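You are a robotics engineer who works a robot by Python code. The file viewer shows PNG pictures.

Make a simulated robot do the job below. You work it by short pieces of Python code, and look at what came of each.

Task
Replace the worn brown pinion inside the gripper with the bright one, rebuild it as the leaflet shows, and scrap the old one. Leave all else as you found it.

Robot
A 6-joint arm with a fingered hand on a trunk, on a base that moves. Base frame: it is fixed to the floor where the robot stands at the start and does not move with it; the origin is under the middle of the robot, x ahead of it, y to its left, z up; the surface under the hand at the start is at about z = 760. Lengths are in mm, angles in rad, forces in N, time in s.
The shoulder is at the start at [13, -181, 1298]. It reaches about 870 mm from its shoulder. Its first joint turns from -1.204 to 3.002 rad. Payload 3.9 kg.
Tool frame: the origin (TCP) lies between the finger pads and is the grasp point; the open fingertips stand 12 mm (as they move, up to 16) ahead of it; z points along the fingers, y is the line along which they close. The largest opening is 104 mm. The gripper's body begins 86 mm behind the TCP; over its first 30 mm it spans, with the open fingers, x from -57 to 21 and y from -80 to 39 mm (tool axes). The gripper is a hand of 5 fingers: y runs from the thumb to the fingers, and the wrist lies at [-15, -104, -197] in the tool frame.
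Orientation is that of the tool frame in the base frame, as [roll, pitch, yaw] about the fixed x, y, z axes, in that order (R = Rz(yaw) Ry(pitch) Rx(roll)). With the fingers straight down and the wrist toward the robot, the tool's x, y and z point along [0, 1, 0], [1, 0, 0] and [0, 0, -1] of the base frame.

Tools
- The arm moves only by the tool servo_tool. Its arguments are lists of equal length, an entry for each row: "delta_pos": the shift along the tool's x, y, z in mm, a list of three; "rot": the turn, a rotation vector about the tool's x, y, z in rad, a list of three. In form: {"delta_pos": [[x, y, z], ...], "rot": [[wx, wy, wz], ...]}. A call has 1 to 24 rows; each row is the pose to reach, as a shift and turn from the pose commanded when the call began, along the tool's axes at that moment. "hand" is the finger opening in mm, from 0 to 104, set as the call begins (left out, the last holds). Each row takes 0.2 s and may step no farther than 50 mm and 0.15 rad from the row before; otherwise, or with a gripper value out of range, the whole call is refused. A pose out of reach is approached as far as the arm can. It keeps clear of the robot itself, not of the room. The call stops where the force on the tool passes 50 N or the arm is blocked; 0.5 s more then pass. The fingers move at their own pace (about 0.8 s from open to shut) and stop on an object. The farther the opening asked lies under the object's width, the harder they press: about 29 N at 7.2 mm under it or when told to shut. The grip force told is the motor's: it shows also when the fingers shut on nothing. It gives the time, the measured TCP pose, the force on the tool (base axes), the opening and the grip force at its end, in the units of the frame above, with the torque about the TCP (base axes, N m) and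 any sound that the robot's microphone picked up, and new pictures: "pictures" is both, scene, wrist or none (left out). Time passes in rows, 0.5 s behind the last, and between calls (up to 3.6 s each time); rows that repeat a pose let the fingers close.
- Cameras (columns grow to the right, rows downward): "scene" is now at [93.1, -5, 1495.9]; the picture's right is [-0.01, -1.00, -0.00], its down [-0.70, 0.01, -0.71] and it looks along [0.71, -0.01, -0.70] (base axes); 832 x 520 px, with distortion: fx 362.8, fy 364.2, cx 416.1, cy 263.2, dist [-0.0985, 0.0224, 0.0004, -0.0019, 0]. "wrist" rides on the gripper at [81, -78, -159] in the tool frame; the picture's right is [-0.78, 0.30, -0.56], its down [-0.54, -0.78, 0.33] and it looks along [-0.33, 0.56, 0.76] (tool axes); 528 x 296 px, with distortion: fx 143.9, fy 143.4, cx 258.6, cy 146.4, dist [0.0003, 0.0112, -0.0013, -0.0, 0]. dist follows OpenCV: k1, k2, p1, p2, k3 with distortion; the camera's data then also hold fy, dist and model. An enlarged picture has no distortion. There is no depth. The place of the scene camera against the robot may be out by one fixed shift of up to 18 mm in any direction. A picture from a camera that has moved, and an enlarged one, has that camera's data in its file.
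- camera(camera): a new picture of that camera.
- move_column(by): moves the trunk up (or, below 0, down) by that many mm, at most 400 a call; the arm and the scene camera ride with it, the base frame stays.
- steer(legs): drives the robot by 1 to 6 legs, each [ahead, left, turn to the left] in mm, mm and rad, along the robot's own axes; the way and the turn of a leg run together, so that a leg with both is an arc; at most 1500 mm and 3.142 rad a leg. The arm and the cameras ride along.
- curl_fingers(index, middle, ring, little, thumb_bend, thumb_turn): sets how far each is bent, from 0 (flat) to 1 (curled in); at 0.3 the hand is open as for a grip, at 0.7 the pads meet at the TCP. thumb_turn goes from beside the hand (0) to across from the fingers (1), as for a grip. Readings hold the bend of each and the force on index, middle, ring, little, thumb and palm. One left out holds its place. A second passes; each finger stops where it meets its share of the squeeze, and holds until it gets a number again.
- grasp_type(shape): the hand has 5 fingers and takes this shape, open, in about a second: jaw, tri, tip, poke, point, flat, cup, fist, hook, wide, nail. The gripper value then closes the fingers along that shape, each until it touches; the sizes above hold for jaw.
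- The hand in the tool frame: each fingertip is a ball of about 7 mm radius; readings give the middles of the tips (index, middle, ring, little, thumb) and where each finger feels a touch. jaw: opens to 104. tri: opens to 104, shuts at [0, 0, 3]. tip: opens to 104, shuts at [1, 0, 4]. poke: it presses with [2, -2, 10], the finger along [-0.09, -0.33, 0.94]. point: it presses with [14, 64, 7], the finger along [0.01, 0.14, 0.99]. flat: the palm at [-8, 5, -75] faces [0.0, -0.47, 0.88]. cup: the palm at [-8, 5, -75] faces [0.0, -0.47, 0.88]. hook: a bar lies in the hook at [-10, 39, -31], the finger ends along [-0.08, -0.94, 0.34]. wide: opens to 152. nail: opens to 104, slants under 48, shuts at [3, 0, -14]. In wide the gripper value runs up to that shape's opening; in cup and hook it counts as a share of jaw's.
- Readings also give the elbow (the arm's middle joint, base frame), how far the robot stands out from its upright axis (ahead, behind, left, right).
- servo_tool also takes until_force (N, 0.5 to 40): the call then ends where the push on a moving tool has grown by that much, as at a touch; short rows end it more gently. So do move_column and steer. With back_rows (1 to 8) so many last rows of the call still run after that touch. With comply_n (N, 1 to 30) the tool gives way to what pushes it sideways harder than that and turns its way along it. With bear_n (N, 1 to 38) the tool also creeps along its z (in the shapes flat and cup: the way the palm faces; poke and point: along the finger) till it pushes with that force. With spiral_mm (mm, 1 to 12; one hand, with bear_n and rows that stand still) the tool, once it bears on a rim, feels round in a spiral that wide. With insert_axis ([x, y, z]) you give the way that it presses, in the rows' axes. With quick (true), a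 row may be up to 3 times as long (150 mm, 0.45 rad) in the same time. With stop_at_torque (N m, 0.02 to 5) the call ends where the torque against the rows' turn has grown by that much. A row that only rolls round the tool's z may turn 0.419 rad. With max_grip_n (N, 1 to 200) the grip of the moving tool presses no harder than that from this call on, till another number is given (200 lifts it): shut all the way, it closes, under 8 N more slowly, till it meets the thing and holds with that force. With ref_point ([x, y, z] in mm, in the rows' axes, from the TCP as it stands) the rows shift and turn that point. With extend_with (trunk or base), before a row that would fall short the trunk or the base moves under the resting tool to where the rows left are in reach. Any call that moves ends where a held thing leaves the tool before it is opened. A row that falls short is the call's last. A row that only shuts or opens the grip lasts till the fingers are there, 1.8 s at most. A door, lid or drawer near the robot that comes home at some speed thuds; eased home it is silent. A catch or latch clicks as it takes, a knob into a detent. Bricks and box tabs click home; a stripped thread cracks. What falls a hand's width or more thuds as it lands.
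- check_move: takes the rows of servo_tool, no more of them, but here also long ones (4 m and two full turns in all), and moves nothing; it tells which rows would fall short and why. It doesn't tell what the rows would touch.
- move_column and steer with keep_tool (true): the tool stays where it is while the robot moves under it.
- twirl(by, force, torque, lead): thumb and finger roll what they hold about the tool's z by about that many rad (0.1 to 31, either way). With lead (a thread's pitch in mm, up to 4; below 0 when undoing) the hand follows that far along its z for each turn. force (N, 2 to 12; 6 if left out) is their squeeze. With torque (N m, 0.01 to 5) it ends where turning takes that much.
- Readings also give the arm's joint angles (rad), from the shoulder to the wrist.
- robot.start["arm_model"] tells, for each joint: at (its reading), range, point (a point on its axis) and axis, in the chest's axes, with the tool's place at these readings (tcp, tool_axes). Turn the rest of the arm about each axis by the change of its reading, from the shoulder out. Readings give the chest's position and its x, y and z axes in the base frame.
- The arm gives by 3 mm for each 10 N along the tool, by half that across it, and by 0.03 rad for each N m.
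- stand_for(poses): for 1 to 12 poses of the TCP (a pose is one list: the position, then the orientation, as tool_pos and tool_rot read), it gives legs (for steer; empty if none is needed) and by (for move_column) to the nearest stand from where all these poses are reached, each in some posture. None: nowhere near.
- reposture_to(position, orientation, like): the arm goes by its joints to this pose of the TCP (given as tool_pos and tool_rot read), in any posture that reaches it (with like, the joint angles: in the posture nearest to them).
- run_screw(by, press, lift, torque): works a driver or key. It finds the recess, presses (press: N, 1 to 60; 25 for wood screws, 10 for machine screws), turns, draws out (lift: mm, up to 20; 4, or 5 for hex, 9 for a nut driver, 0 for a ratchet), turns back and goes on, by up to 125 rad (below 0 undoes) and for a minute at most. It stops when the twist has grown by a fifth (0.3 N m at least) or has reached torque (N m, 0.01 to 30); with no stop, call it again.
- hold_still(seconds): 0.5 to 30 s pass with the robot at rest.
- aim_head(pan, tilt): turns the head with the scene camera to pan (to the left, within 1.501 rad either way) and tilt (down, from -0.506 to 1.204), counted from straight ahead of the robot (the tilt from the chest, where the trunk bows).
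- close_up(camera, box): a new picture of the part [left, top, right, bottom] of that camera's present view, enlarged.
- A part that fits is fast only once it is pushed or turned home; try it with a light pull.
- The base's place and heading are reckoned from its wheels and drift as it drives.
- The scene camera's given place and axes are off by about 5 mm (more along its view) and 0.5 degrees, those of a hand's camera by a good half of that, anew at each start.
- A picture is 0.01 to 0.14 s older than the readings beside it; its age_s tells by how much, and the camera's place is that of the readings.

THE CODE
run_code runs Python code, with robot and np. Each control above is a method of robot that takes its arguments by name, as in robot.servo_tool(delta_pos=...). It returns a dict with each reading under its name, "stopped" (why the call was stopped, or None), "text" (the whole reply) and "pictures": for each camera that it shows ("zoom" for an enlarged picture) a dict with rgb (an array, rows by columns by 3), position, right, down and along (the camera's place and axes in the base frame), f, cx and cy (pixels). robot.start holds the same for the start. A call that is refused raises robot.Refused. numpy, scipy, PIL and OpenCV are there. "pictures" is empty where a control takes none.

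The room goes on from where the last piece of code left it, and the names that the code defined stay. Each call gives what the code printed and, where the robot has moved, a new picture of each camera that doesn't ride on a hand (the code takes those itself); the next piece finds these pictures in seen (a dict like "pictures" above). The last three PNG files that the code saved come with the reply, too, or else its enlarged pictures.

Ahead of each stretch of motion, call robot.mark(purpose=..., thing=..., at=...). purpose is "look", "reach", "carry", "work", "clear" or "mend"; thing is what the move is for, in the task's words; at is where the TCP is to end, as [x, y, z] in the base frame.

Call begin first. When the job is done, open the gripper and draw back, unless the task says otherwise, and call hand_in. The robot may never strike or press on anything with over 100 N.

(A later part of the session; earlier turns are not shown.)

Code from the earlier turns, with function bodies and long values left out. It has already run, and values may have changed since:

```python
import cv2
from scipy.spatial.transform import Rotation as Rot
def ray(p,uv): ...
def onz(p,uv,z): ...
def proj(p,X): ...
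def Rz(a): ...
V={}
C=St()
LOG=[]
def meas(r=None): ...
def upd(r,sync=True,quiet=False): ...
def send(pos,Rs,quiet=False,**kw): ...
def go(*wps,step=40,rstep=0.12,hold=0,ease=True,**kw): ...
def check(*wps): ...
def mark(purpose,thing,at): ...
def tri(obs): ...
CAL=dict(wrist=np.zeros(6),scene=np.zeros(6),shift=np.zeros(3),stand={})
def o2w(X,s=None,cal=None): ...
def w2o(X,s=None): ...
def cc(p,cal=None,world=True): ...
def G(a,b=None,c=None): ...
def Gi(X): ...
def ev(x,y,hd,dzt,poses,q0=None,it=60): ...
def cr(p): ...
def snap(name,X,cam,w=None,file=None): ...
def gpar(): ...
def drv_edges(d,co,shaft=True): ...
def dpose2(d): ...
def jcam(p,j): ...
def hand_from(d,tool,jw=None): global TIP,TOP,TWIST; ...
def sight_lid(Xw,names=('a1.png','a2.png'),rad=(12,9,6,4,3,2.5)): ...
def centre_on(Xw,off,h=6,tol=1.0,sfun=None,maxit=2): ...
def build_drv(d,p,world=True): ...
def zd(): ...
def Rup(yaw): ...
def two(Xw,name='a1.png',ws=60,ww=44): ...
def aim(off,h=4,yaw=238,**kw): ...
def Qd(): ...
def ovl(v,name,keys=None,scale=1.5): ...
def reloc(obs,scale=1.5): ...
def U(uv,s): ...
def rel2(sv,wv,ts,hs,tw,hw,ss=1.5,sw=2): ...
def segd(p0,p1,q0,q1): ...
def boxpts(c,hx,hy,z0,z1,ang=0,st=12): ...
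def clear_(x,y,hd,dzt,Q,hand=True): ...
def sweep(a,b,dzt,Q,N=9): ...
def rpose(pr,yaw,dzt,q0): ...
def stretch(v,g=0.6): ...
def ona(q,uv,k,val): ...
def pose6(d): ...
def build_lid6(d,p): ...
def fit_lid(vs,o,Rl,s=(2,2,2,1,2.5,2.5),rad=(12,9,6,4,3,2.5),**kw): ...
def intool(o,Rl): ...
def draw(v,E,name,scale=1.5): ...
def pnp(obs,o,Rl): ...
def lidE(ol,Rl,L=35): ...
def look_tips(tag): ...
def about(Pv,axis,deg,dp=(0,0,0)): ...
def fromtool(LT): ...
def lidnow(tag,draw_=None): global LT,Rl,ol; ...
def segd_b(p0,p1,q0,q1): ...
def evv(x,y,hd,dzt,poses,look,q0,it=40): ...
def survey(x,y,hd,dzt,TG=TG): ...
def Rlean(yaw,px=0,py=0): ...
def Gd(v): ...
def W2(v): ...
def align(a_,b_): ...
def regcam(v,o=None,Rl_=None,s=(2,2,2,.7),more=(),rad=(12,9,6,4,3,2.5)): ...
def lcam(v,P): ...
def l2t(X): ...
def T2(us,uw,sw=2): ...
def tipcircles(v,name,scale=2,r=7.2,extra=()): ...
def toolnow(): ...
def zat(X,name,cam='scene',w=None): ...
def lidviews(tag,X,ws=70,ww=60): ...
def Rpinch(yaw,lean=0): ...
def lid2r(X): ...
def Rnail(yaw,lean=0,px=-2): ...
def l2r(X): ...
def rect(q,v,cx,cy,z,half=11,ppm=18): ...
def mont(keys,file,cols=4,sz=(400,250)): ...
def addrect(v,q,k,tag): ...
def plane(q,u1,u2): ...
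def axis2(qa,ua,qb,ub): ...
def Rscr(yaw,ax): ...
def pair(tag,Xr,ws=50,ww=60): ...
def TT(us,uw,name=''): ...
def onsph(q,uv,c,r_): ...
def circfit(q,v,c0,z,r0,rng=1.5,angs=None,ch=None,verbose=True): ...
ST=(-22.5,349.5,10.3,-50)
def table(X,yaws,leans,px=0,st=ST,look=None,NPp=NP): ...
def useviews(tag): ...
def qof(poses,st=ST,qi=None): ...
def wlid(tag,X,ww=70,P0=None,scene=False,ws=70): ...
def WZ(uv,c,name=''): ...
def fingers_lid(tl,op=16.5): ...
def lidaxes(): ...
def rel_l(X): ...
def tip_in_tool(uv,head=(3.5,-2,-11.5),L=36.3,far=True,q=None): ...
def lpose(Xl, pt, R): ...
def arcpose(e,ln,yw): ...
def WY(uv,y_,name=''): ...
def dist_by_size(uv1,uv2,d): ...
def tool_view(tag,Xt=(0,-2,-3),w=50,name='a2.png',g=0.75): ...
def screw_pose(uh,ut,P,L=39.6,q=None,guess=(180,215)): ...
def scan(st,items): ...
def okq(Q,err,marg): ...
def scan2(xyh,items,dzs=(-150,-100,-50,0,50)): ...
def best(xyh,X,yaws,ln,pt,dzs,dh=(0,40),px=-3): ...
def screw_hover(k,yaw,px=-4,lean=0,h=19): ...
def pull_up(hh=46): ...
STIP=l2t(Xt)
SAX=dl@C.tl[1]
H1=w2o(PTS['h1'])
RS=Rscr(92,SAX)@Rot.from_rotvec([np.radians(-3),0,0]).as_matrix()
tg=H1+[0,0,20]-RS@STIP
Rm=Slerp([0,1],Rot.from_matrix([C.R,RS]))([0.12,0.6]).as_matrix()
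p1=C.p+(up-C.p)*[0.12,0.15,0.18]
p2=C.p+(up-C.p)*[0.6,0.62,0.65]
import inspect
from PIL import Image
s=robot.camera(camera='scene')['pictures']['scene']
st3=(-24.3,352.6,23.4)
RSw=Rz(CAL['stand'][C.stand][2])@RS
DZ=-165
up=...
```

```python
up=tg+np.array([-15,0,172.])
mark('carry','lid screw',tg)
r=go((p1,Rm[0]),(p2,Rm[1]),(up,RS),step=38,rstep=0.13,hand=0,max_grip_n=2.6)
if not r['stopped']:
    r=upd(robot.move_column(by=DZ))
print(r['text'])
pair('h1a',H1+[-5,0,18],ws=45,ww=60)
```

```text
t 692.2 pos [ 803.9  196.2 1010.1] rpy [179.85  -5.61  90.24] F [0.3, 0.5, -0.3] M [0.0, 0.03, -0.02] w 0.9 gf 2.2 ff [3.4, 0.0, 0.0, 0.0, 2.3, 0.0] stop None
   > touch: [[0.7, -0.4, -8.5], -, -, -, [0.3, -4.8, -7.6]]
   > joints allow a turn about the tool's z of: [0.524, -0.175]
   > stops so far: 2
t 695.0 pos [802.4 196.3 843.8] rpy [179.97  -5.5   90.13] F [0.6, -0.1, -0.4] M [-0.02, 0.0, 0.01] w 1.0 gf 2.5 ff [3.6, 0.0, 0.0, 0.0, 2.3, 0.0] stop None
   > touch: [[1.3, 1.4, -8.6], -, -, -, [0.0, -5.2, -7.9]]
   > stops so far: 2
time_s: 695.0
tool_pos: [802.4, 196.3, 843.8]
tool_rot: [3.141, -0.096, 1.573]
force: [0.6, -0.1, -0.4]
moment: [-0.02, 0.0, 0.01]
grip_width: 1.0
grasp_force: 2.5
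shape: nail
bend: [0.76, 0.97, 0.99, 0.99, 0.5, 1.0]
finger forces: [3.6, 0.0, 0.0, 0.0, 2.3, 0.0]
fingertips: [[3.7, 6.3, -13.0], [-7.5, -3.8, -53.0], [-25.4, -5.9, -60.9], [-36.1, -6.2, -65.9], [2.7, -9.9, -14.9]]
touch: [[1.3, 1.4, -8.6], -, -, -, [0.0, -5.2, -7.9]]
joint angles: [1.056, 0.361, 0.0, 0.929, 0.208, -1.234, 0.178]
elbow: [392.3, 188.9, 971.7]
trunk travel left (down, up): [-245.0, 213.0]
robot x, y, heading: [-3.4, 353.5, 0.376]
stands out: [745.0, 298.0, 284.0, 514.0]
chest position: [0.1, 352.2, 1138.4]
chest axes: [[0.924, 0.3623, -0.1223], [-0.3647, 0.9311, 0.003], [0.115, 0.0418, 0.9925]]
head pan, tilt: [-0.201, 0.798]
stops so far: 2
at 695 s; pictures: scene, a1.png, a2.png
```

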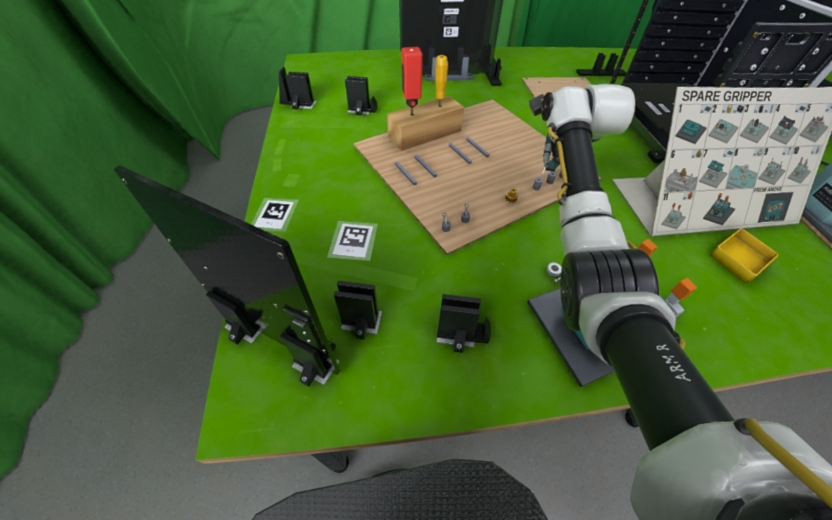

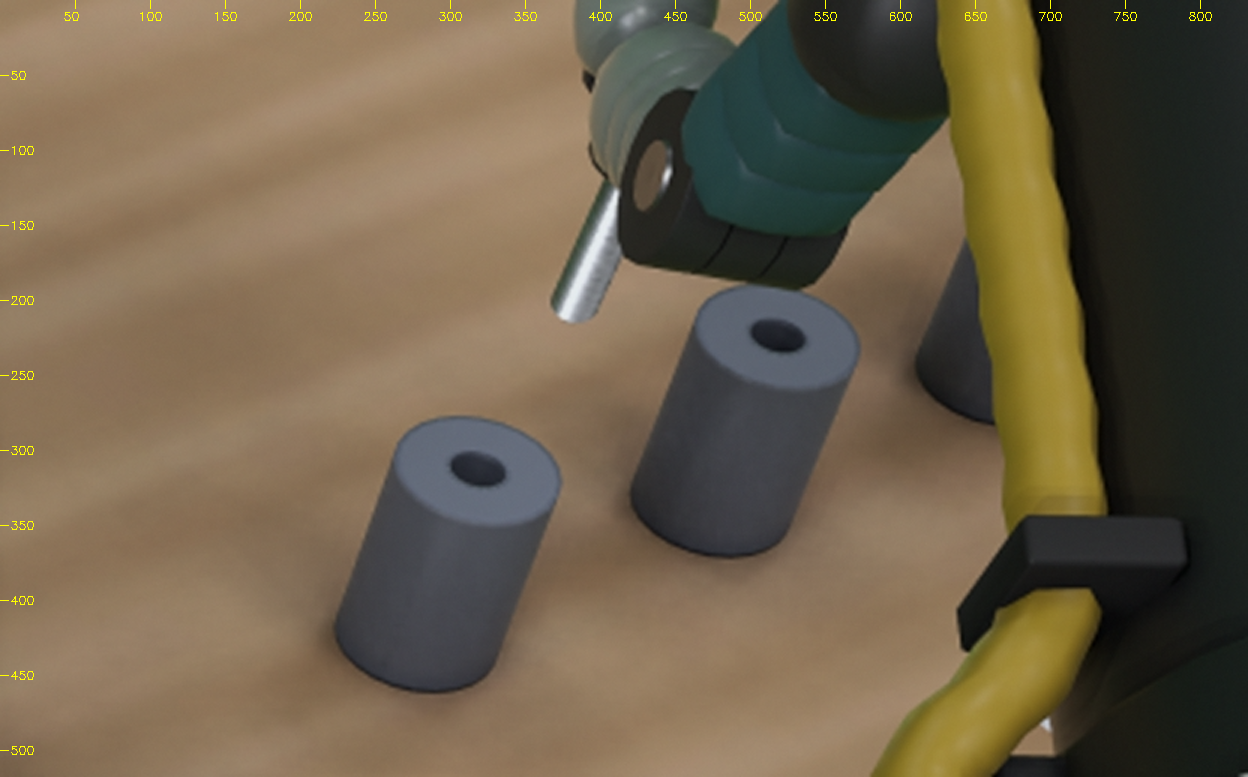

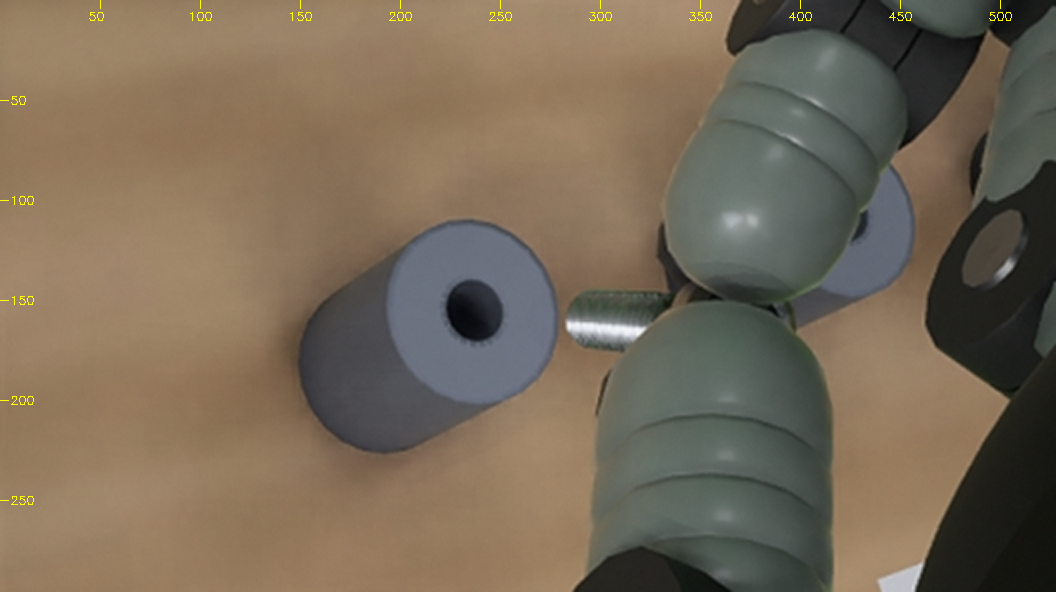

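```python
Hh=TT((478,468),(474,310),'hole'); Tp=TT((574,309),(587,322),'tip')
print('pose',meas()[0],C.tl[0])
for nm,q,uv,s_ in (('s',C.qs,(478,468),1.5),('w',C.qw,(474,310),2)):
    print(nm,onz(q,U(uv,s_),792.9))
ax=axis2(C.qs,(U((574,309),1.5),U((628,193),1.5)),C.qw,(U((587,322),2),U((660,319),2))); print('axis',ax, ax@C.tl[1])
# tip from length constraint
o,v=ray(C.qw,U((587,322),2)); 
for zt in (25,27,29,31):
    t=(zt-(o-C.tl[0])@C.tl[1][:,2])/(v@C.tl[1][:,2]); X=o+t*v; print(zt,X.round(1),l2t(X).round(1),((proj(C.qs,X)+.5)*1.5-.5).round(0))
```

```text
hole [819.3 196.3 792.4] tool [-5.8 17.1 51.2] err 0.2
tip [811.2 194.8 820.1] tool [-4.7  8.9 23.5] err 0.3
pose [802.4 196.3 843.8] [802.31 197.17 843.97]
s [818.68 196.29 792.9 ]
w [819.06 196.68 792.9 ]
axis [ 0.25 -0.01 -0.97] [-0.1   0.25  0.96]
25 [811.9 194.6 818.6] [-5.   9.6 25. ] [568. 318.]
27 [812.8 193.8 816.5] [-6.  10.6 27. ] [568. 329.]
29 [813.8 193.1 814.4] [-6.9 11.5 29. ] [569. 340.]
31 [814.7 192.4 812.3] [-7.8 12.5 31. ] [570. 351.]
at 695 s; pictures: none, as the robot has not moved
```

```python
C.p,C.R=meas()
w1=about(Tp,[0,1,0],7,Hh+[0,0,3.5]-Tp)
wl=(w1[0]+[4.5,0,-19],w1[1])
t=check(w1,wl)
if 'every row' in t:
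    mark('carry','lid screw',wl[0])
    r=go(w1,step=14,rstep=0.06)
    pair('h1b',Hh+[0,0,8],ws=30,ww=45)
```

```text
would fall short: row 2 (row 2: the arm is stretched; short by 20.0 mm and 0.0 rad; the last pose is in reach with the trunk moved by -150.0 mm; with extend_with the robot looks for a place from which the rows are in reach)
at 695 s; pictures: scene
```

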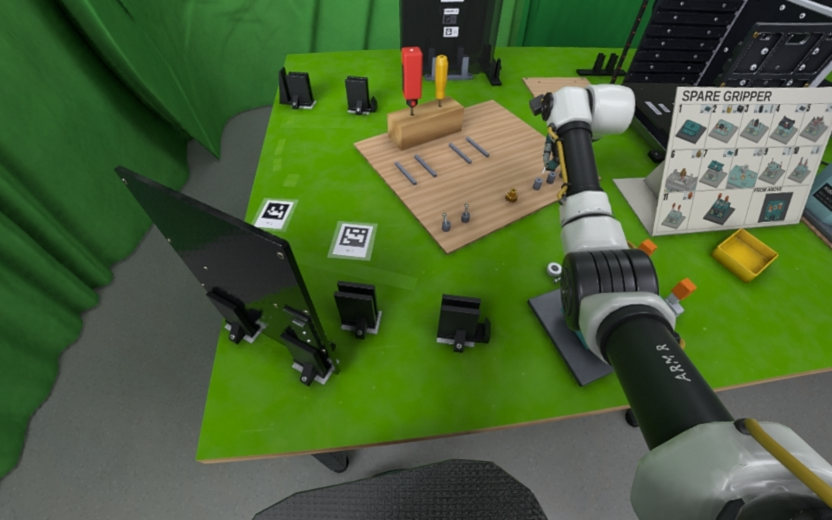

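```python
for a_ in (0,2,3,4,5):
    w1=about(Tp,[0,1,0],a_,Hh+[0,0,3.5]-Tp)
    wl=(w1[0]+[35*np.sin(np.radians(14.5-a_))*0.7,0,-15],w1[1]); print(a_,w1[0].round(1),wl[0].round(1))
    t=check(w1,wl)
```

```text
0 [810.5 197.9 819.5] [816.6 197.9 804.5]
every row is in reach
2 [811.3 197.9 819.8] [816.6 197.9 804.8]
every row is in reach
3 [811.8 197.9 820. ] [816.6 197.9 805. ]
every row is in reach
4 [812.2 197.9 820.1] [816.6 197.9 805.1]
every row is in reach
5 [812.6 197.9 820.2] [816.6 197.9 805.2]
every row is in reach
at 695 s; pictures: scene
```

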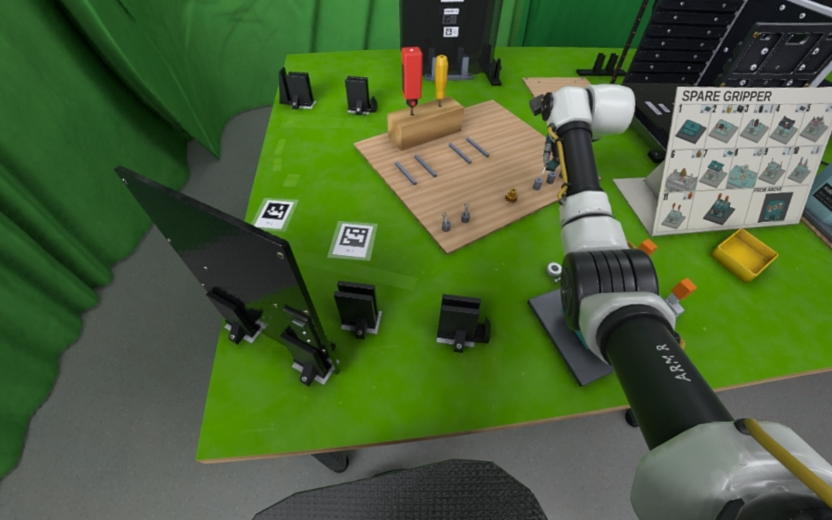

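```python
w1=about(Tp,[0,1,0],4,Hh+[0,0,3.5]-Tp)
mark('carry','lid screw',w1[0]+[4,0,-15])
r=go(w1,step=16,rstep=0.06)
print(r['joint angles'])
pair('h1b',Hh+[0,0,8],ws=30,ww=45)
```

```text
t 695.9 pos [813.8 197.  820.1] rpy [-175.9    -5.67   89.67] F [-0.8, -0.1, 0.2] M [0.02, -0.02, -0.02] w 0.9 gf 2.9 ff [3.0, 0.0, 0.1, 0.0, 2.0, 0.1] stop None
   > touch: [[0.6, 1.7, -9.7], -, -, -, [-0.2, -5.6, -8.9]]
   > joints allow a turn about the tool's z of: [0.524, -0.175]
   > stops so far: 2
[1.204, 0.34, 0.0, 0.604, 0.19, -1.126, 0.12]
at 696 s; pictures: scene, a1.png, a2.png
```

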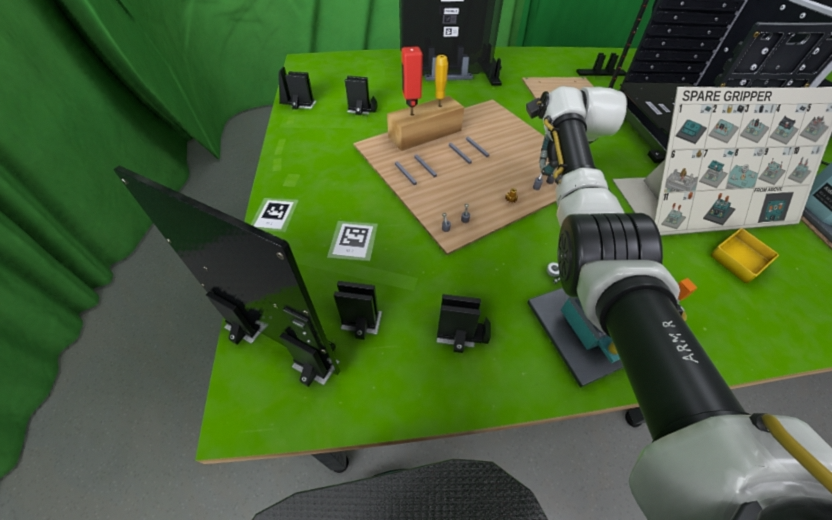

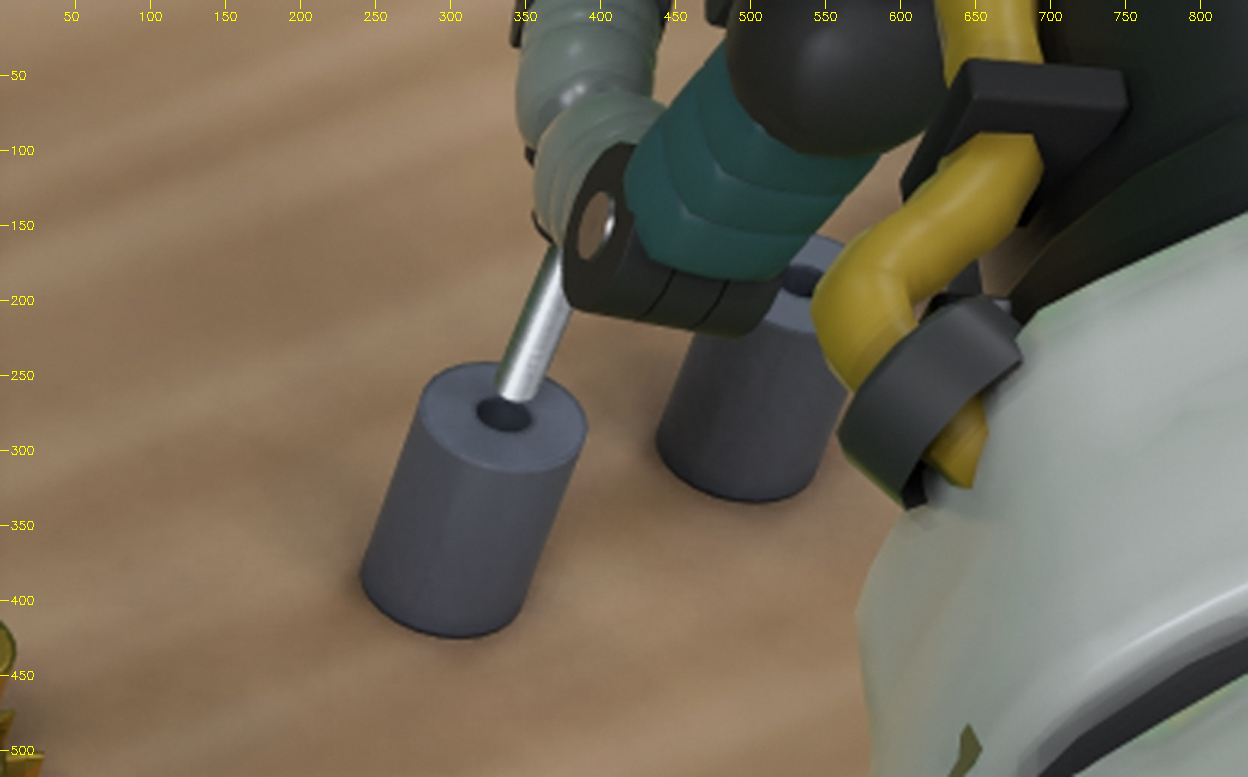

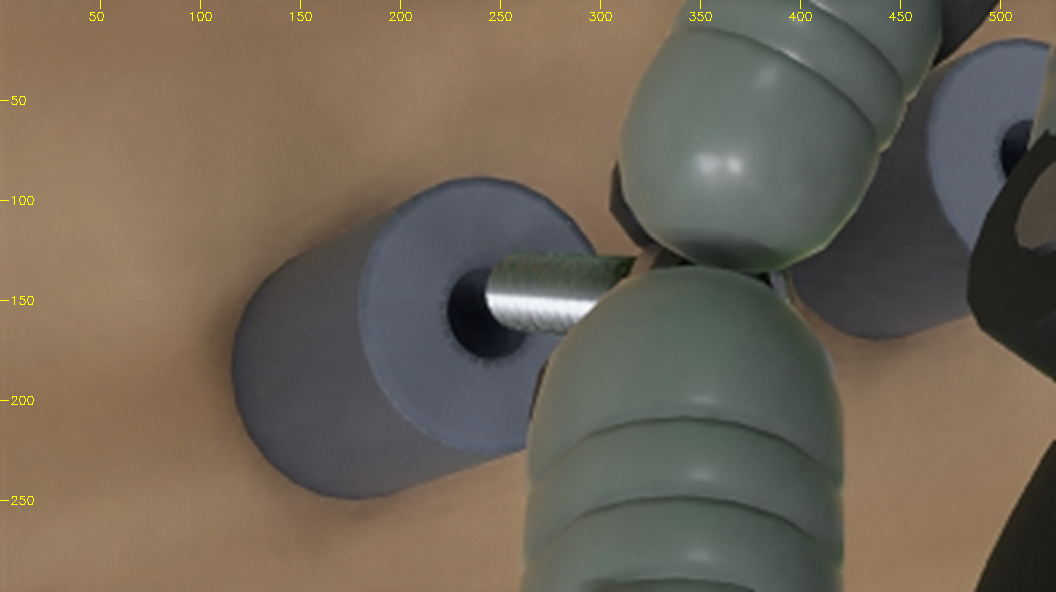

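```python
Hh=TT((504,414),(488,313),'hole'); Tp=TT((518,389),(516,292),'tip'); print(Tp-Hh)
ax=axis2(C.qs,(U((518,389),1.5),U((569,270),1.5)),C.qw,(U((516,292),2),U((590,294),2))); print('axis',ax, ax@C.tl[1])
for h in (2,3,4,5):
    print(h,onz(C.qs,U((518,389),1.5),Hh[2]+h)-Hh,onz(C.qw,U((516,292),2),Hh[2]+h)-Hh)
```

```text
hole [820.7 195.8 791.3] tool [-4.4  8.5 27. ] err 0.0
tip [822.  195.2 793.7] tool [-4.8  9.6 24.4] err 0.2
[ 1.28 -0.64  2.46]
axis [ 0.21 -0.02 -0.98] [-0.11  0.28  0.95]
2 [ 1.96 -0.99  2.  ] [ 1.43 -0.59  2.  ]
3 [ 0.64 -0.65  3.  ] [ 1.05 -0.25  3.  ]
4 [-0.67 -0.31  4.  ] [0.68 0.09 4.  ]
5 [-1.99  0.03  5.  ] [0.31 0.42 5.  ]
at 696 s; pictures: none, as the robot has not moved
```

```python
A_=C.p+[-1.3,0.5,-1.6]; B_=A_+[0.3,0,-4]; C_=B_+[2.6,-.2,-5]; D_=C_+[2.6,-.2,-6]
t=check((A_,),(B_,),(C_,),(D_,))
if 'every row' in t:
    mark('carry','lid screw',D_)
    r=send([A_,A_+[0.1,0,-1.3],B_,(B_+C_)/2,C_,D_],[C.R]*6)
    print(r['joint angles'])
    pair('h1c',Hh+[0,0,8],ws=30,ww=45)
```

```text
every row is in reach
t 698.2 pos [818.  197.5 803.1] rpy [-175.9    -5.67   89.67] F [-0.7, -0.2, 0.1] M [0.0, 0.0, 0.0] w 1.0 gf 3.0 ff [3.1, 0.0, 0.1, 0.0, 2.5, 0.0] stop None
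   > touch: [[1.9, 2.1, -9.3], -, -, -, [0.6, -4.9, -7.7]]
   > joints allow a turn about the tool's z of: [0.349, 0.0]
   > stops so far: 2
[1.257, 0.332, 0.0, 0.45, 0.18, -1.025, 0.099]
at 698 s; pictures: scene, a1.png, a2.png
```

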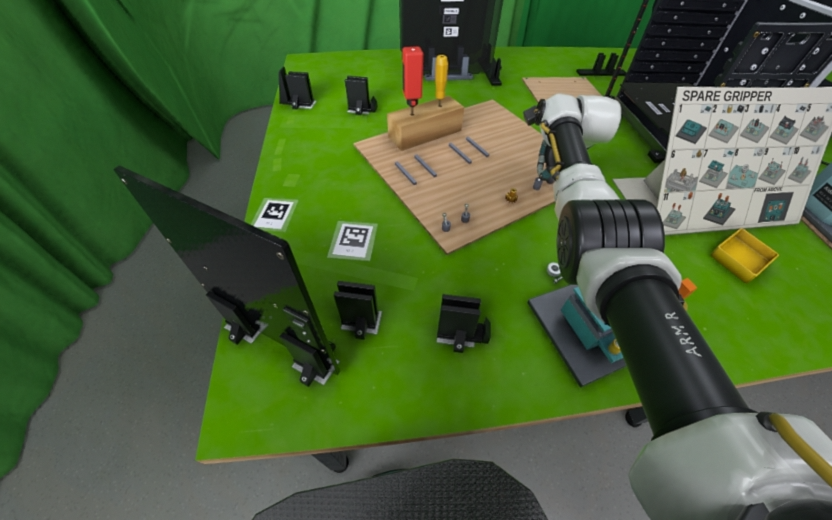

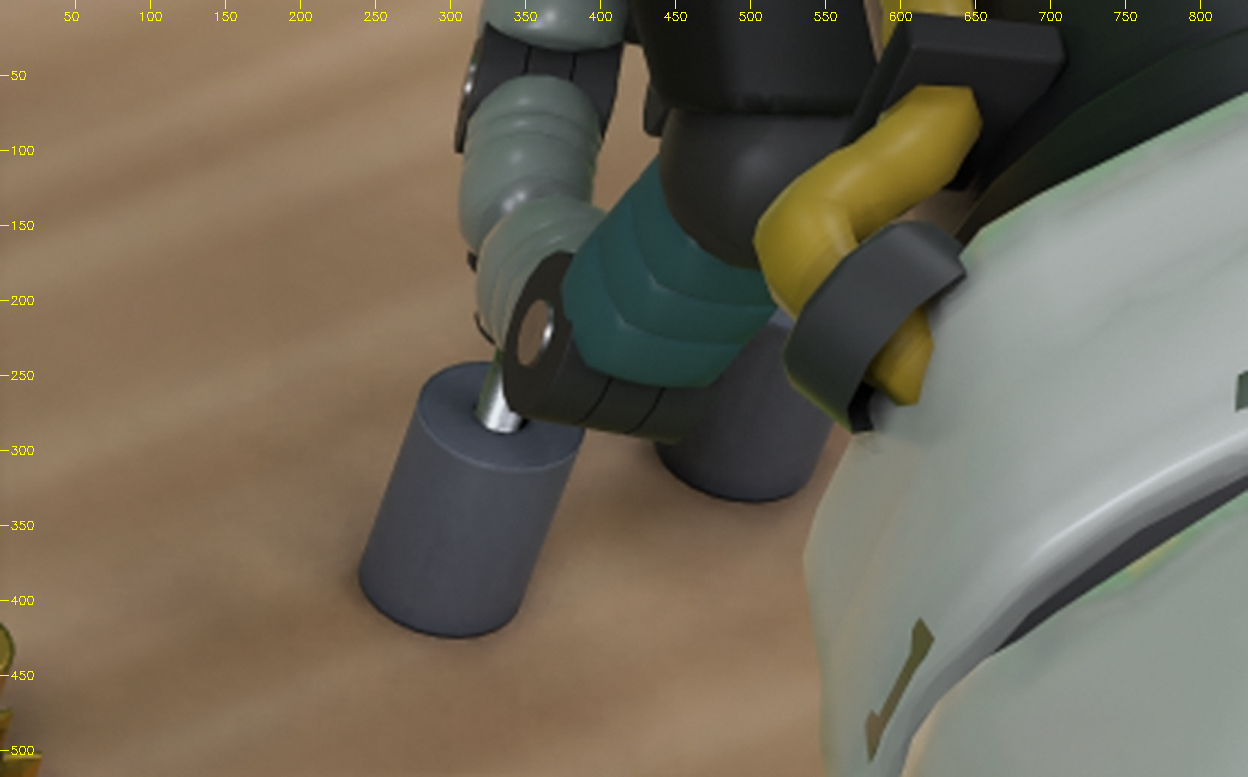

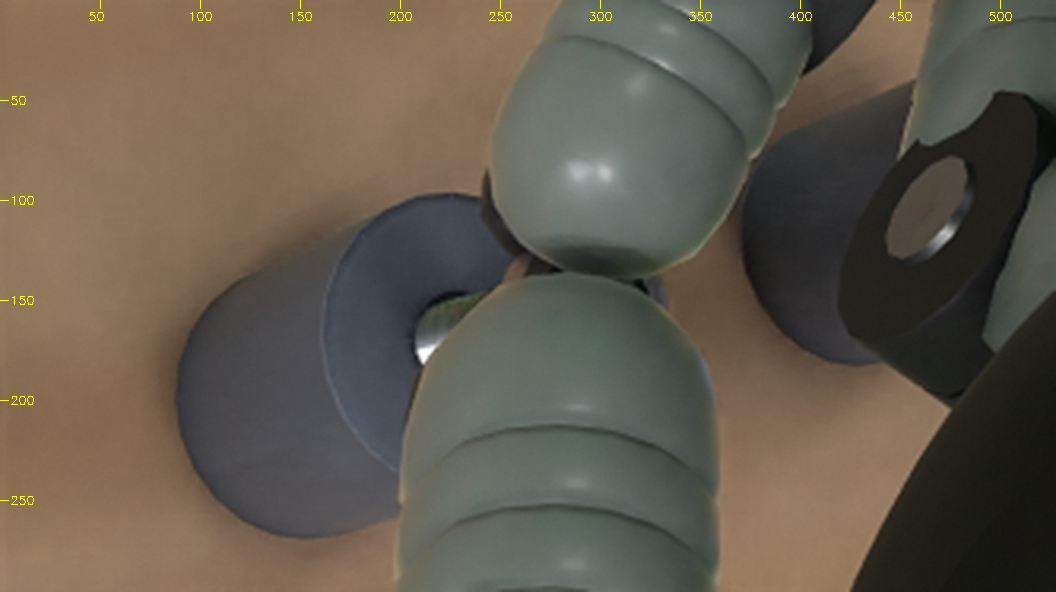

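```python
NPW=np.array([749.3,281.3,795.])
c=snap('np_w',w2o(NPW-[0,0,8]),'wrist',w=56); ovl(c,'a2.png',keys=['x'],scale=2); print(c['position'],c['rgb'].shape)
a=snap('np_s',w2o(NPW-[0,0,8]),'scene',w=36); ovl(a,'a1.png',keys=['x'])
```

```text
[750.9 263.5 974.6] (296, 528, 3)
at 698 s; pictures: a2.png, a1.png
```

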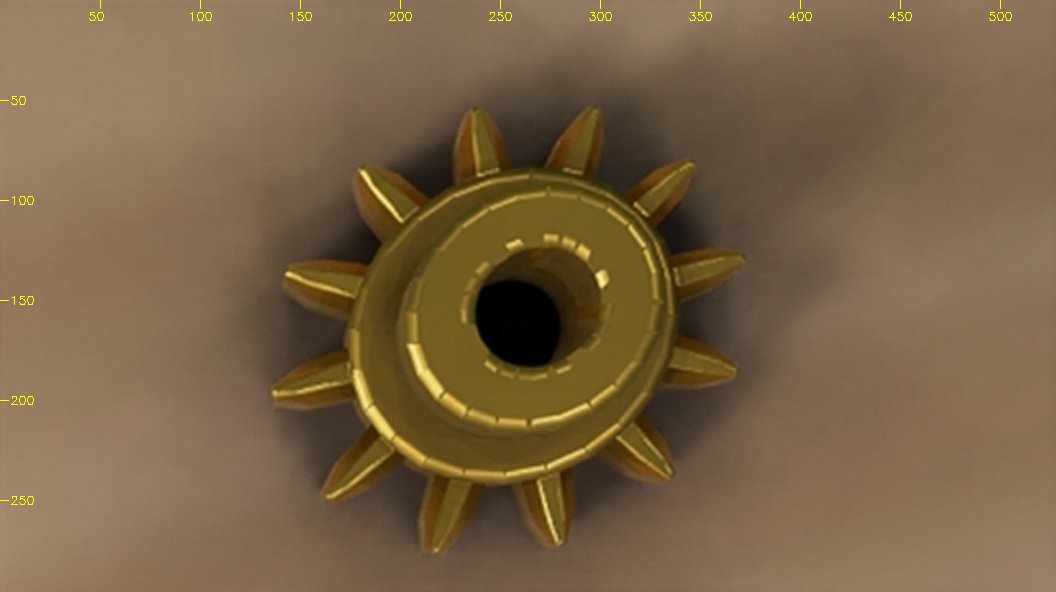

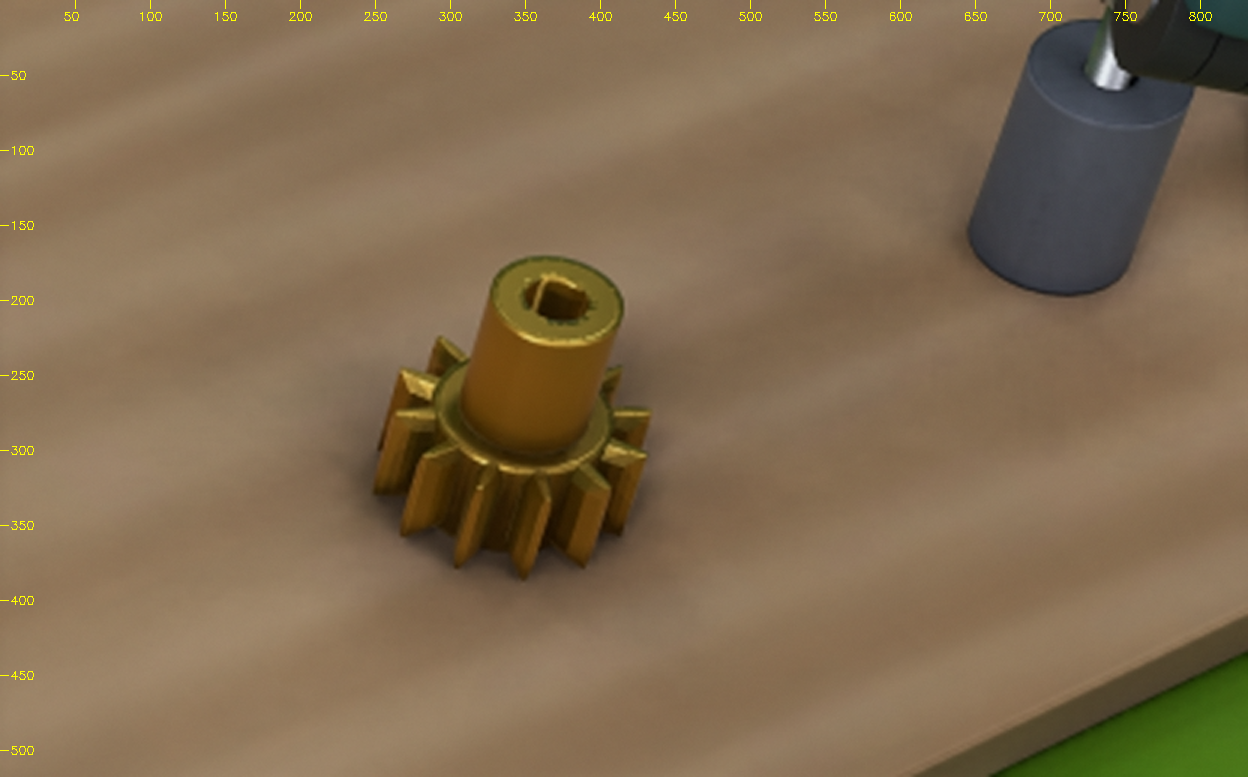

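```python
qs=cr(V['np_s']); qw=cr(V['np_w'])
Xh,e=tri([(qs,U((557,299),1.5)),(qw,U((538,307),2))]); print('hub top',Xh,e,'world',o2w(Xh))
ch,rh=circfit(qw,V['np_w'],Xh,Xh[2],7.2,rng=1.0)
cb,rb=circfit(qw,V['np_w'],Xh,Xh[2],3.6,rng=0.8)
tips=[(478,108),(595,108),(692,162),(745,260),(737,372),(672,475),(560,545),(432,552),(326,497),(274,398),(285,270),(362,166)]
for z in (768,779,780):
    P_=np.array([onz(qw,U(u,2),z) for u in tips]); c_=P_.mean(0); d=P_-c_
    ang=np.degrees(np.arctan2(d[:,1],d[:,0]))
    print(z,c_.round(1),np.hypot(d[:,0],d[:,1]).round(1),(ang%30).round(1))
# heights from scene picture: front tooth top / bottom
for nm,uv in (('tooth top',(543,478)),('tooth bot',(525,579)),('collar front',(522,472)),('hub front top',(560,345))):
    o,v=ray(qs,U(uv,1.5)); print(nm,[ (z,round(float(np.linalg.norm((onz(qs,U(uv,1.5),z)-ch)[:2])),1)) for z in (766,768,778,780,782,784,794,796)])
```

```text
hub top [766.99 256.44 795.23] 0.15678899928101658 world [748.82 280.47 795.23]
centre [767.02 256.62] r 6.549 med 0.040
centre [767.1 256.6] r 3.375 med 0.035
768 [768.  256.2 768. ] [14.5 14.5 14.5 14.6 14.5 14.4 14.5 14.4 14.5 14.5 14.6 14.6] [10.5 11.1 11.1 10.3 11.  11.4 10.7 10.3 10.6 12.1 10.8 10.9]
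779 [767.1 256.6 779. ] [13.7 13.7 13.7 13.8 13.8 13.7 13.7 13.7 13.7 13.7 13.8 13.8] [10.5 11.1 11.1 10.3 11.  11.4 10.7 10.3 10.6 12.1 10.8 10.9]
780 [767.  256.6 780. ] [13.6 13.6 13.6 13.7 13.7 13.6 13.7 13.6 13.6 13.6 13.8 13.7] [10.5 11.1 11.1 10.3 11.  11.4 10.7 10.3 10.6 12.1 10.8 10.9]
tooth top [(766, 7.9), (768, 6.1), (778, 8.7), (780, 10.9), (782, 13.1), (784, 15.3), (794, 26.8), (796, 29.2)]
tooth bot [(766, 11.4), (768, 13.4), (778, 24.4), (780, 26.6), (782, 28.9), (784, 31.2), (794, 42.5), (796, 44.8)]
collar front [(766, 7.0), (768, 4.8), (778, 7.8), (780, 10.1), (782, 12.4), (784, 14.7), (794, 26.5), (796, 28.8)]
hub front top [(766, 28.7), (768, 26.3), (778, 14.2), (780, 11.7), (782, 9.3), (784, 7.0), (794, 5.9), (796, 8.2)]
at 698 s; pictures: none, as the robot has not moved
```

```python
NEWP=dict(c=np.array([767.05,256.6,795.2]),phase=10.9,stand=C.stand)
for r_ in LOG:
    if r_.get('shape') in ('jaw','tri','tip') and (68<r_['grip_width']<104) and r_['tool_pos'][2]<930 and r_['time_s']>200:
        tl=[l for l in r_['text'].split('\n') if l.startswith('touch')]
        print(r_['time_s'],r_['shape'],r_['tool_pos'],np.degrees(r_['tool_rot']).round(1),'w',r_['grip_width'],'gf',r_['grasp_force'],'F',r_['force'],'ff',r_['finger forces'],r_['fingertips'],tl)
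print()
for r_ in LOG:
    if r_.get('shape') in ('tri','tip') and r_['grip_width']>55:
        print(r_['time_s'],r_['shape'],'w',r_['grip_width'],r_['fingertips'])
```

```text
480.2 jaw [474.3, 105.3, 888.6] [179.9   0.3 121.1] w 96.0 gf 0.1 F [-0.9, -0.1, -0.7] ff [0.0, 0.1, 0.1, 0.0, 0.0, 0.1] [[5.5, 55.8, 3.7], [-11.3, 55.8, 3.9], [-27.9, 57.1, 0.0], [-42.7, 54.7, -18.2], [-0.2, -55.4, 3.2]] []
481.4 jaw [468.5, 113.9, 867.9] [179.9   0.3 121.1] w 96.0 gf 0.1 F [0.2, 0.0, 0.4] ff [0.0, 0.0, 0.0, 0.0, 0.0, 0.1] [[5.5, 55.8, 3.7], [-11.3, 55.8, 3.9], [-27.9, 57.1, 0.0], [-42.7, 54.7, -18.2], [-0.2, -55.4, 3.2]] []
482.7 jaw [470.1, 114.6, 852.0] [179.9   0.3 121.1] w 96.0 gf 0.0 F [-0.4, -0.3, 0.3] ff [0.0, 0.1, 0.1, 0.0, 0.7, 0.0] [[5.5, 55.8, 3.7], [-11.3, 55.8, 3.9], [-27.9, 57.1, 0.0], [-42.7, 54.7, -18.2], [-0.2, -55.4, 3.2]] ['touch: [-, -, -, -, [-0.2, -57.2, 9.9]]']
483.3 jaw [471.2, 113.2, 854.0] [179.9   0.3 121.1] w 96.9 gf 0.1 F [0.2, -0.2, -0.5] ff [0.0, 0.0, 0.0, 0.1, 0.0, 0.0] [[5.5, 55.8, 3.7], [-11.3, 55.8, 3.9], [-27.9, 57.1, 0.0], [-42.7, 54.7, -18.2], [0.3, -57.2, 1.7]] []
485.9 jaw [471.7, 113.3, 854.0] [179.7   0.3 121.2] w 82.4 gf 15.0 F [1.6, 0.2, 0.0] ff [6.1, 4.2, 2.6, 0.0, 11.3, 0.0] [[6.2, 41.5, 4.0], [-11.1, 43.4, 3.1], [-26.8, 43.4, -0.1], [-42.2, 48.7, -15.9], [0.8, -48.4, 4.0]] ['touch: [[6.1, 37.4, 4.0], [-11.0, 37.0, 4.8], [-27.2, 38.6, 0.2], -, [0.0, -42.5, 1.5]]']
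488.4 jaw [470.2, 115.1, 867.1] [179.9   0.3 121.2] w 81.3 gf 15.2 F [1.3, -0.7, -1.4] ff [6.3, 4.3, 1.0, 0.0, 10.8, 0.1] [[5.8, 43.3, 4.6], [-11.1, 43.4, 3.1], [-28.5, 41.0, 0.0], [-41.7, 40.5, -12.6], [0.4, -46.9, 4.6]] ['touch: [[6.1, 38.4, 4.0], [-10.4, 37.9, 4.0], [-27.1, 37.9, 5.8], -, [1.4, -42.0, 2.0]]']
491.2 jaw [469.9, 114.0, 884.7] [179.9   0.3 121.1] w 80.9 gf 14.6 F [-0.2, 0.3, -2.3] ff [6.1, 5.0, 0.8, 0.1, 11.3, 0.0] [[5.8, 43.3, 4.6], [-9.7, 43.0, 3.6], [-27.8, 37.2, -0.6], [-42.3, 41.3, -11.6], [0.3, -47.2, 4.4]] ['touch: [[5.7, 37.9, 4.0], [-10.4, 38.5, 2.7], [-26.9, 38.5, 6.7], -, [-0.5, -41.4, 1.9]]']
492.1 jaw [470.9, 114.3, 879.8] [179.9   0.2 121.1] w 80.9 gf 15.1 F [0.6, -0.2, -2.2] ff [6.4, 4.9, 0.7, 0.0, 11.2, 0.1] [[5.8, 43.3, 4.6], [-12.1, 43.4, 3.3], [-27.0, 38.0, 0.4], [-42.3, 41.3, -11.6], [0.3, -47.2, 4.4]] ['touch: [[5.8, 37.9, 2.9], [-11.0, 38.0, 3.2], [-25.4, 38.3, 7.6], -, [0.0, -42.0, 2.0]]']
494.0 jaw [469.2, 115.2, 886.3] [179.9   8.4 121.1] w 80.9 gf 14.9 F [0.5, -0.3, -2.1] ff [6.5, 4.6, 0.4, 0.0, 11.2, 0.0] [[5.8, 43.3, 4.6], [-12.1, 43.4, 3.3], [-27.0, 38.0, 0.4], [-42.3, 41.3, -11.6], [1.2, -47.4, 4.1]] ['touch: [[6.2, 38.5, 3.7], [-10.8, 37.8, 3.7], [-25.8, 37.7, 6.8], -, [1.1, -42.5, 2.1]]']
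495.7 jaw [468.6, 114.6, 878.1] [180.    8.2 121.1] w 80.9 gf 15.2 F [1.0, 0.7, -1.4] ff [6.2, 5.2, 1.0, 0.1, 11.2, 0.1] [[5.8, 43.3, 4.6], [-10.5, 42.4, 2.4], [-27.7, 37.7, -0.2], [-42.3, 41.3, -11.6], [0.1, -47.0, 3.7]] ['touch: [[6.0, 37.7, 3.6], [-10.2, 37.7, 2.8], [-25.5, 38.2, 7.3], -, [-1.2, -42.1, 1.9]]']
498.2 jaw [469.5, 114.6, 862.4] [179.8   8.3 121.2] w 80.8 gf 15.6 F [1.0, 0.6, 1.1] ff [6.3, 5.0, 3.3, 0.0, 10.8, 0.1] [[5.8, 43.3, 4.6], [-10.5, 42.4, 2.4], [-27.7, 37.7, -0.2], [-42.3, 41.3, -11.6], [0.1, -47.0, 3.7]] ['touch: [[5.6, 37.7, 3.8], [-9.9, 37.5, 2.7], [-27.3, 38.4, 6.1], -, [-0.3, -41.9, 1.8]]']
499.8 jaw [468.7, 115.2, 873.7] [-180.     6.5  121.4] w 80.8 gf 15.0 F [0.1, 0.2, -0.4] ff [6.2, 4.8, 0.0, 0.0, 10.9, 0.0] [[5.8, 43.3, 4.6], [-10.5, 42.4, 2.4], [-27.7, 37.3, 0.3], [-42.3, 41.3, -11.6], [1.2, -47.1, 4.2]] ['touch: [[6.6, 37.5, 4.2], [-10.1, 37.3, 3.7], -, -, [1.0, -41.8, 2.1]]']
501.2 jaw [470.5, 114.2, 887.0] [-180.     5.8  121.2] w 80.8 gf 15.0 F [0.2, -0.1, -1.6] ff [6.1, 4.6, 0.1, 0.0, 10.9, 0.0] [[5.8, 43.3, 4.6], [-10.5, 42.4, 2.4], [-27.7, 37.3, 0.3], [-42.3, 41.3, -11.6], [1.2, -47.1, 4.2]] ['touch: [[6.5, 38.5, 4.2], [-9.7, 37.5, 4.2], -, -, [0.6, -42.3, 1.5]]']
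502.4 jaw [470.6, 113.0, 884.2] [177.5   4.1 122.4] w 80.8 gf 15.2 F [-0.4, -0.7, -1.7] ff [6.1, 4.5, 0.1, 0.1, 10.9, 0.0] [[5.8, 43.3, 4.6], [-10.5, 42.4, 2.4], [-27.7, 37.3, 0.3], [-42.3, 41.3, -11.6], [1.2, -47.1, 4.2]] ['touch: [[5.9, 38.1, 4.4], [-10.2, 38.3, 4.1], -, -, [1.4, -42.0, 2.1]]']
503.3 jaw [471.7, 112.5, 881.2] [177.5   4.1 122.4] w 80.9 gf 14.9 F [-0.2, -0.5, -2.7] ff [6.0, 4.5, 0.1, 0.0, 11.0, 0.0] [[5.8, 43.3, 4.6], [-10.5, 42.4, 2.4], [-27.7, 37.3, 0.3], [-42.3, 41.3, -11.6], [1.2, -47.1, 4.2]] ['touch: [[5.7, 37.4, 4.0], [-10.2, 38.3, 4.0], -, -, [1.4, -42.7, 2.1]]']
504.1 jaw [472.2, 112.4, 877.3] [177.5   4.1 122.4] w 80.9 gf 15.4 F [-0.1, -0.7, -1.8] ff [6.1, 4.5, 0.0, 0.0, 10.9, 0.0] [[5.8, 43.3, 4.6], [-10.5, 42.4, 2.4], [-27.7, 37.3, 0.3], [-42.3, 41.3, -11.6], [1.2, -47.1, 4.2]] ['touch: [[5.7, 38.6, 4.4], [-10.0, 37.9, 4.1], -, -, [0.7, -42.0, 1.8]]']
505.6 jaw [473.6, 113.0, 876.9] [177.5   4.1 122.4] w 76.3 gf 15.4 F [-0.6, -0.5, -0.2] ff [6.4, 3.6, 0.1, 0.1, 9.3, 0.0] [[6.5, 41.0, 3.3], [-10.8, 38.4, 3.2], [-28.2, 36.1, -0.8], [-42.3, 41.3, -11.6], [-0.3, -44.3, 4.3]] ['touch: [[6.0, 37.6, 3.8], [-12.1, 38.5, 9.2], -, -, [0.7, -42.1, 4.5]]']
510.4 jaw [474.3, 110.1, 873.7] [179.8 -25.2 123.4] w 76.3 gf 0.0 F [-0.2, 0.1, -0.2] ff [0.0, 0.1, 0.1, 0.0, 0.0, 0.0] [[6.3, 45.3, 3.4], [-11.3, 33.9, 4.0], [-28.3, 33.2, -0.3], [-42.6, 43.2, -12.8], [-0.2, -50.8, 3.8]] []
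524.8 tip [472.7, 112.3, 913.8] [180.  -25.1 123.2] w 101.7 gf 0.0 F [-0.3, -0.4, -0.2] ff [0.0, 0.1, 0.0, 0.1, 0.0, 0.1] [[-0.8, 56.6, 2.4], [-9.3, -3.4, -43.2], [-25.4, -7.8, -50.2], [-37.1, -9.4, -56.8], [0.1, -58.4, 1.9]] []
526.5 tip [450.7, 203.9, 913.7] [179.7 -24.9 128.3] w 97.3 gf 0.1 F [-0.5, 0.2, -0.6] ff [0.0, 0.0, 0.0, 0.1, 0.0, 0.1] [[-0.8, 56.6, 2.4], [-8.8, -3.9, -46.9], [-25.3, -7.6, -55.4], [-36.3, -7.7, -62.1], [0.1, -58.4, 1.9]] []

5.6 tri w 102.0 [[7.9, 58.3, 2.8], [-9.1, 59.6, 3.9], [-25.5, -6.9, -51.9], [-37.3, -8.9, -55.4], [-0.2, -59.5, 2.1]]
6.3 tri w 63.0 [[9.4, 37.7, 3.4], [-8.2, 37.9, 3.6], [-25.5, -7.2, -54.7], [-35.6, -8.5, -61.6], [-0.5, -38.5, 2.5]]
524.8 tip w 101.7 [[-0.8, 56.6, 2.4], [-9.3, -3.4, -43.2], [-25.4, -7.8, -50.2], [-37.1, -9.4, -56.8], [0.1, -58.4, 1.9]]
526.5 tip w 97.3 [[-0.8, 56.6, 2.4], [-8.8, -3.9, -46.9], [-25.3, -7.6, -55.4], [-36.3, -7.7, -62.1], [0.1, -58.4, 1.9]]
at 698 s; pictures: none, as the robot has not moved
```

```python
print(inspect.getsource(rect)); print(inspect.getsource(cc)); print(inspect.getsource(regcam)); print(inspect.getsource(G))
s['stand']=C.stand; s['pid']='x'
q=cc(s)
def topview(q,im,cen,z,half=200,sc=2.5,name='a1.png',axes=None,grid=20):
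    ax=np.array([Gd([1,0,0]),Gd([0,1,0])]) if axes is None else axes
    n_=int(2*half*sc); u=(np.arange(n_)-n_/2)/sc; A,B=np.meshgrid(u,-u)
    X=np.array([cen[0],cen[1],z])+A[...,None]*ax[0]+B[...,None]*ax[1]
    uv=proj(q,X.reshape(-1,3)).reshape(n_,n_,2).astype(np.float32); out=cv2.remap(im,uv[...,0],uv[...,1],cv2.INTER_CUBIC)
    for g in range(-int(half//grid)*grid,int(half)+1,grid):
        x=int(n_/2+g*sc); cv2.line(out,(x,0),(x,8),(255,255,0),1); cv2.putText(out,str(g),(x-12,20),0,.35,(255,255,0),1)
        y=int(n_/2-g*sc); cv2.line(out,(0,y),(8,y),(255,255,0),1); cv2.putText(out,str(g),(10,y+4),0,.35,(255,255,0),1)
    if name: Image.fromarray(out).save(name)
    return out
topview(q,s['rgb'],G(-100,0,0),762,half=200,sc=2.2)
print(Gi(np.array([385,350,760.])))
```

```text
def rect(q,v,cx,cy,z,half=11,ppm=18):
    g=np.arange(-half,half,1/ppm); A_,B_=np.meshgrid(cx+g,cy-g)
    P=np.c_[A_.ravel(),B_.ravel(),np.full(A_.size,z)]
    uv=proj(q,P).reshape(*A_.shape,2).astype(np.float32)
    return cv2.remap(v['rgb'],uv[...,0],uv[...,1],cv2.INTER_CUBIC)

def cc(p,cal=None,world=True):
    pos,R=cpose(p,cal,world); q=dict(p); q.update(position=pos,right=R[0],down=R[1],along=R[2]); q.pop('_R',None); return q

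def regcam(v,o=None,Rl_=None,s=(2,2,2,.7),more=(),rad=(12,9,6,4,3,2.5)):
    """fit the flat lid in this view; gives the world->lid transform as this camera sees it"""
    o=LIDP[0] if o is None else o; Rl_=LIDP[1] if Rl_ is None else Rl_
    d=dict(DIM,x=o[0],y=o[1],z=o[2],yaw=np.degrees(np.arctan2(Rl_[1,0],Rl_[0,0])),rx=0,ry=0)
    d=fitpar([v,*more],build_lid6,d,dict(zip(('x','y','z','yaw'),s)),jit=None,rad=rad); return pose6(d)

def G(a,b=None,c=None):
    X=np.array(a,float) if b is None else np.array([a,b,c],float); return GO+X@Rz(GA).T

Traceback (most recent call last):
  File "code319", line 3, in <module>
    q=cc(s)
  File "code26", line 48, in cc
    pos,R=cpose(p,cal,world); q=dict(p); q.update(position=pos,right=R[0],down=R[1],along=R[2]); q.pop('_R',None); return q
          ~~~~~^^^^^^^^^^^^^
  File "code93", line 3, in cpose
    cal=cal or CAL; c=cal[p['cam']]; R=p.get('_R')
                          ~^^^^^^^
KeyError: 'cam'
at 698 s; pictures: none, as the robot has not moved
```

```python
s['cam']='scene'
q=cc(s)
def topview(q,im,cen,z,half=200,sc=2.5,name='a1.png',axes=None,grid=20):
    ax=np.array([Gd([1,0,0]),Gd([0,1,0])]) if axes is None else axes
    n_=int(2*half*sc); u=(np.arange(n_)-n_/2)/sc; A,B=np.meshgrid(u,-u)
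    X=np.array([cen[0],cen[1],z])+A[...,None]*ax[0]+B[...,None]*ax[1]
    uv=proj(q,X.reshape(-1,3)).reshape(n_,n_,2).astype(np.float32); out=cv2.remap(im,uv[...,0],uv[...,1],cv2.INTER_CUBIC)
    for g in range(-int(half//grid)*grid,int(half)+1,grid):
        x=int(n_/2+g*sc); cv2.line(out,(x,0),(x,8),(255,255,0),1); cv2.putText(out,str(g),(x-12,20),0,.35,(255,255,0),1)
        y=int(n_/2-g*sc); cv2.line(out,(0,y),(8,y),(255,255,0),1); cv2.putText(out,str(g),(10,y+4),0,.35,(255,255,0),1)
    if name: Image.fromarray(out).save(name)
    return out
_=topview(q,s['rgb'],G(-100,0,0),762,half=200,sc=2.2)
print([ (k,V[k]['cam']) for k in list(V)[-40:]])
```

```text
[('wL136', 'wrist'), ('s136', 'scene'), ('w136', 'wrist'), ('s137', 'scene'), ('w137', 'wrist'), ('s138', 'scene'), ('w138', 'wrist'), ('s139', 'scene'), ('w139', 'wrist'), ('s140', 'scene'), ('w140', 'wrist'), ('s141', 'scene'), ('w141', 'wrist'), ('s142', 'scene'), ('w142', 'wrist'), ('sL143', 'scene'), ('wL143', 'wrist'), ('s143', 'scene'), ('w143', 'wrist'), ('sL144', 'scene'), ('wL144', 'wrist'), ('s144', 'scene'), ('w144', 'wrist'), ('sL145', 'scene'), ('wL145', 'wrist'), ('s145', 'scene'), ('w145', 'wrist'), ('sL146', 'scene'), ('wL146', 'wrist'), ('s146', 'scene'), ('w146', 'wrist'), ('sh1', 'scene'), ('sh1a', 'scene'), ('wh1a', 'wrist'), ('sh1b', 'scene'), ('wh1b', 'wrist'), ('sh1c', 'scene'), ('wh1c', 'wrist'), ('np_w', 'wrist'), ('np_s', 'scene')]
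at 698 s; pictures: a1.png
```

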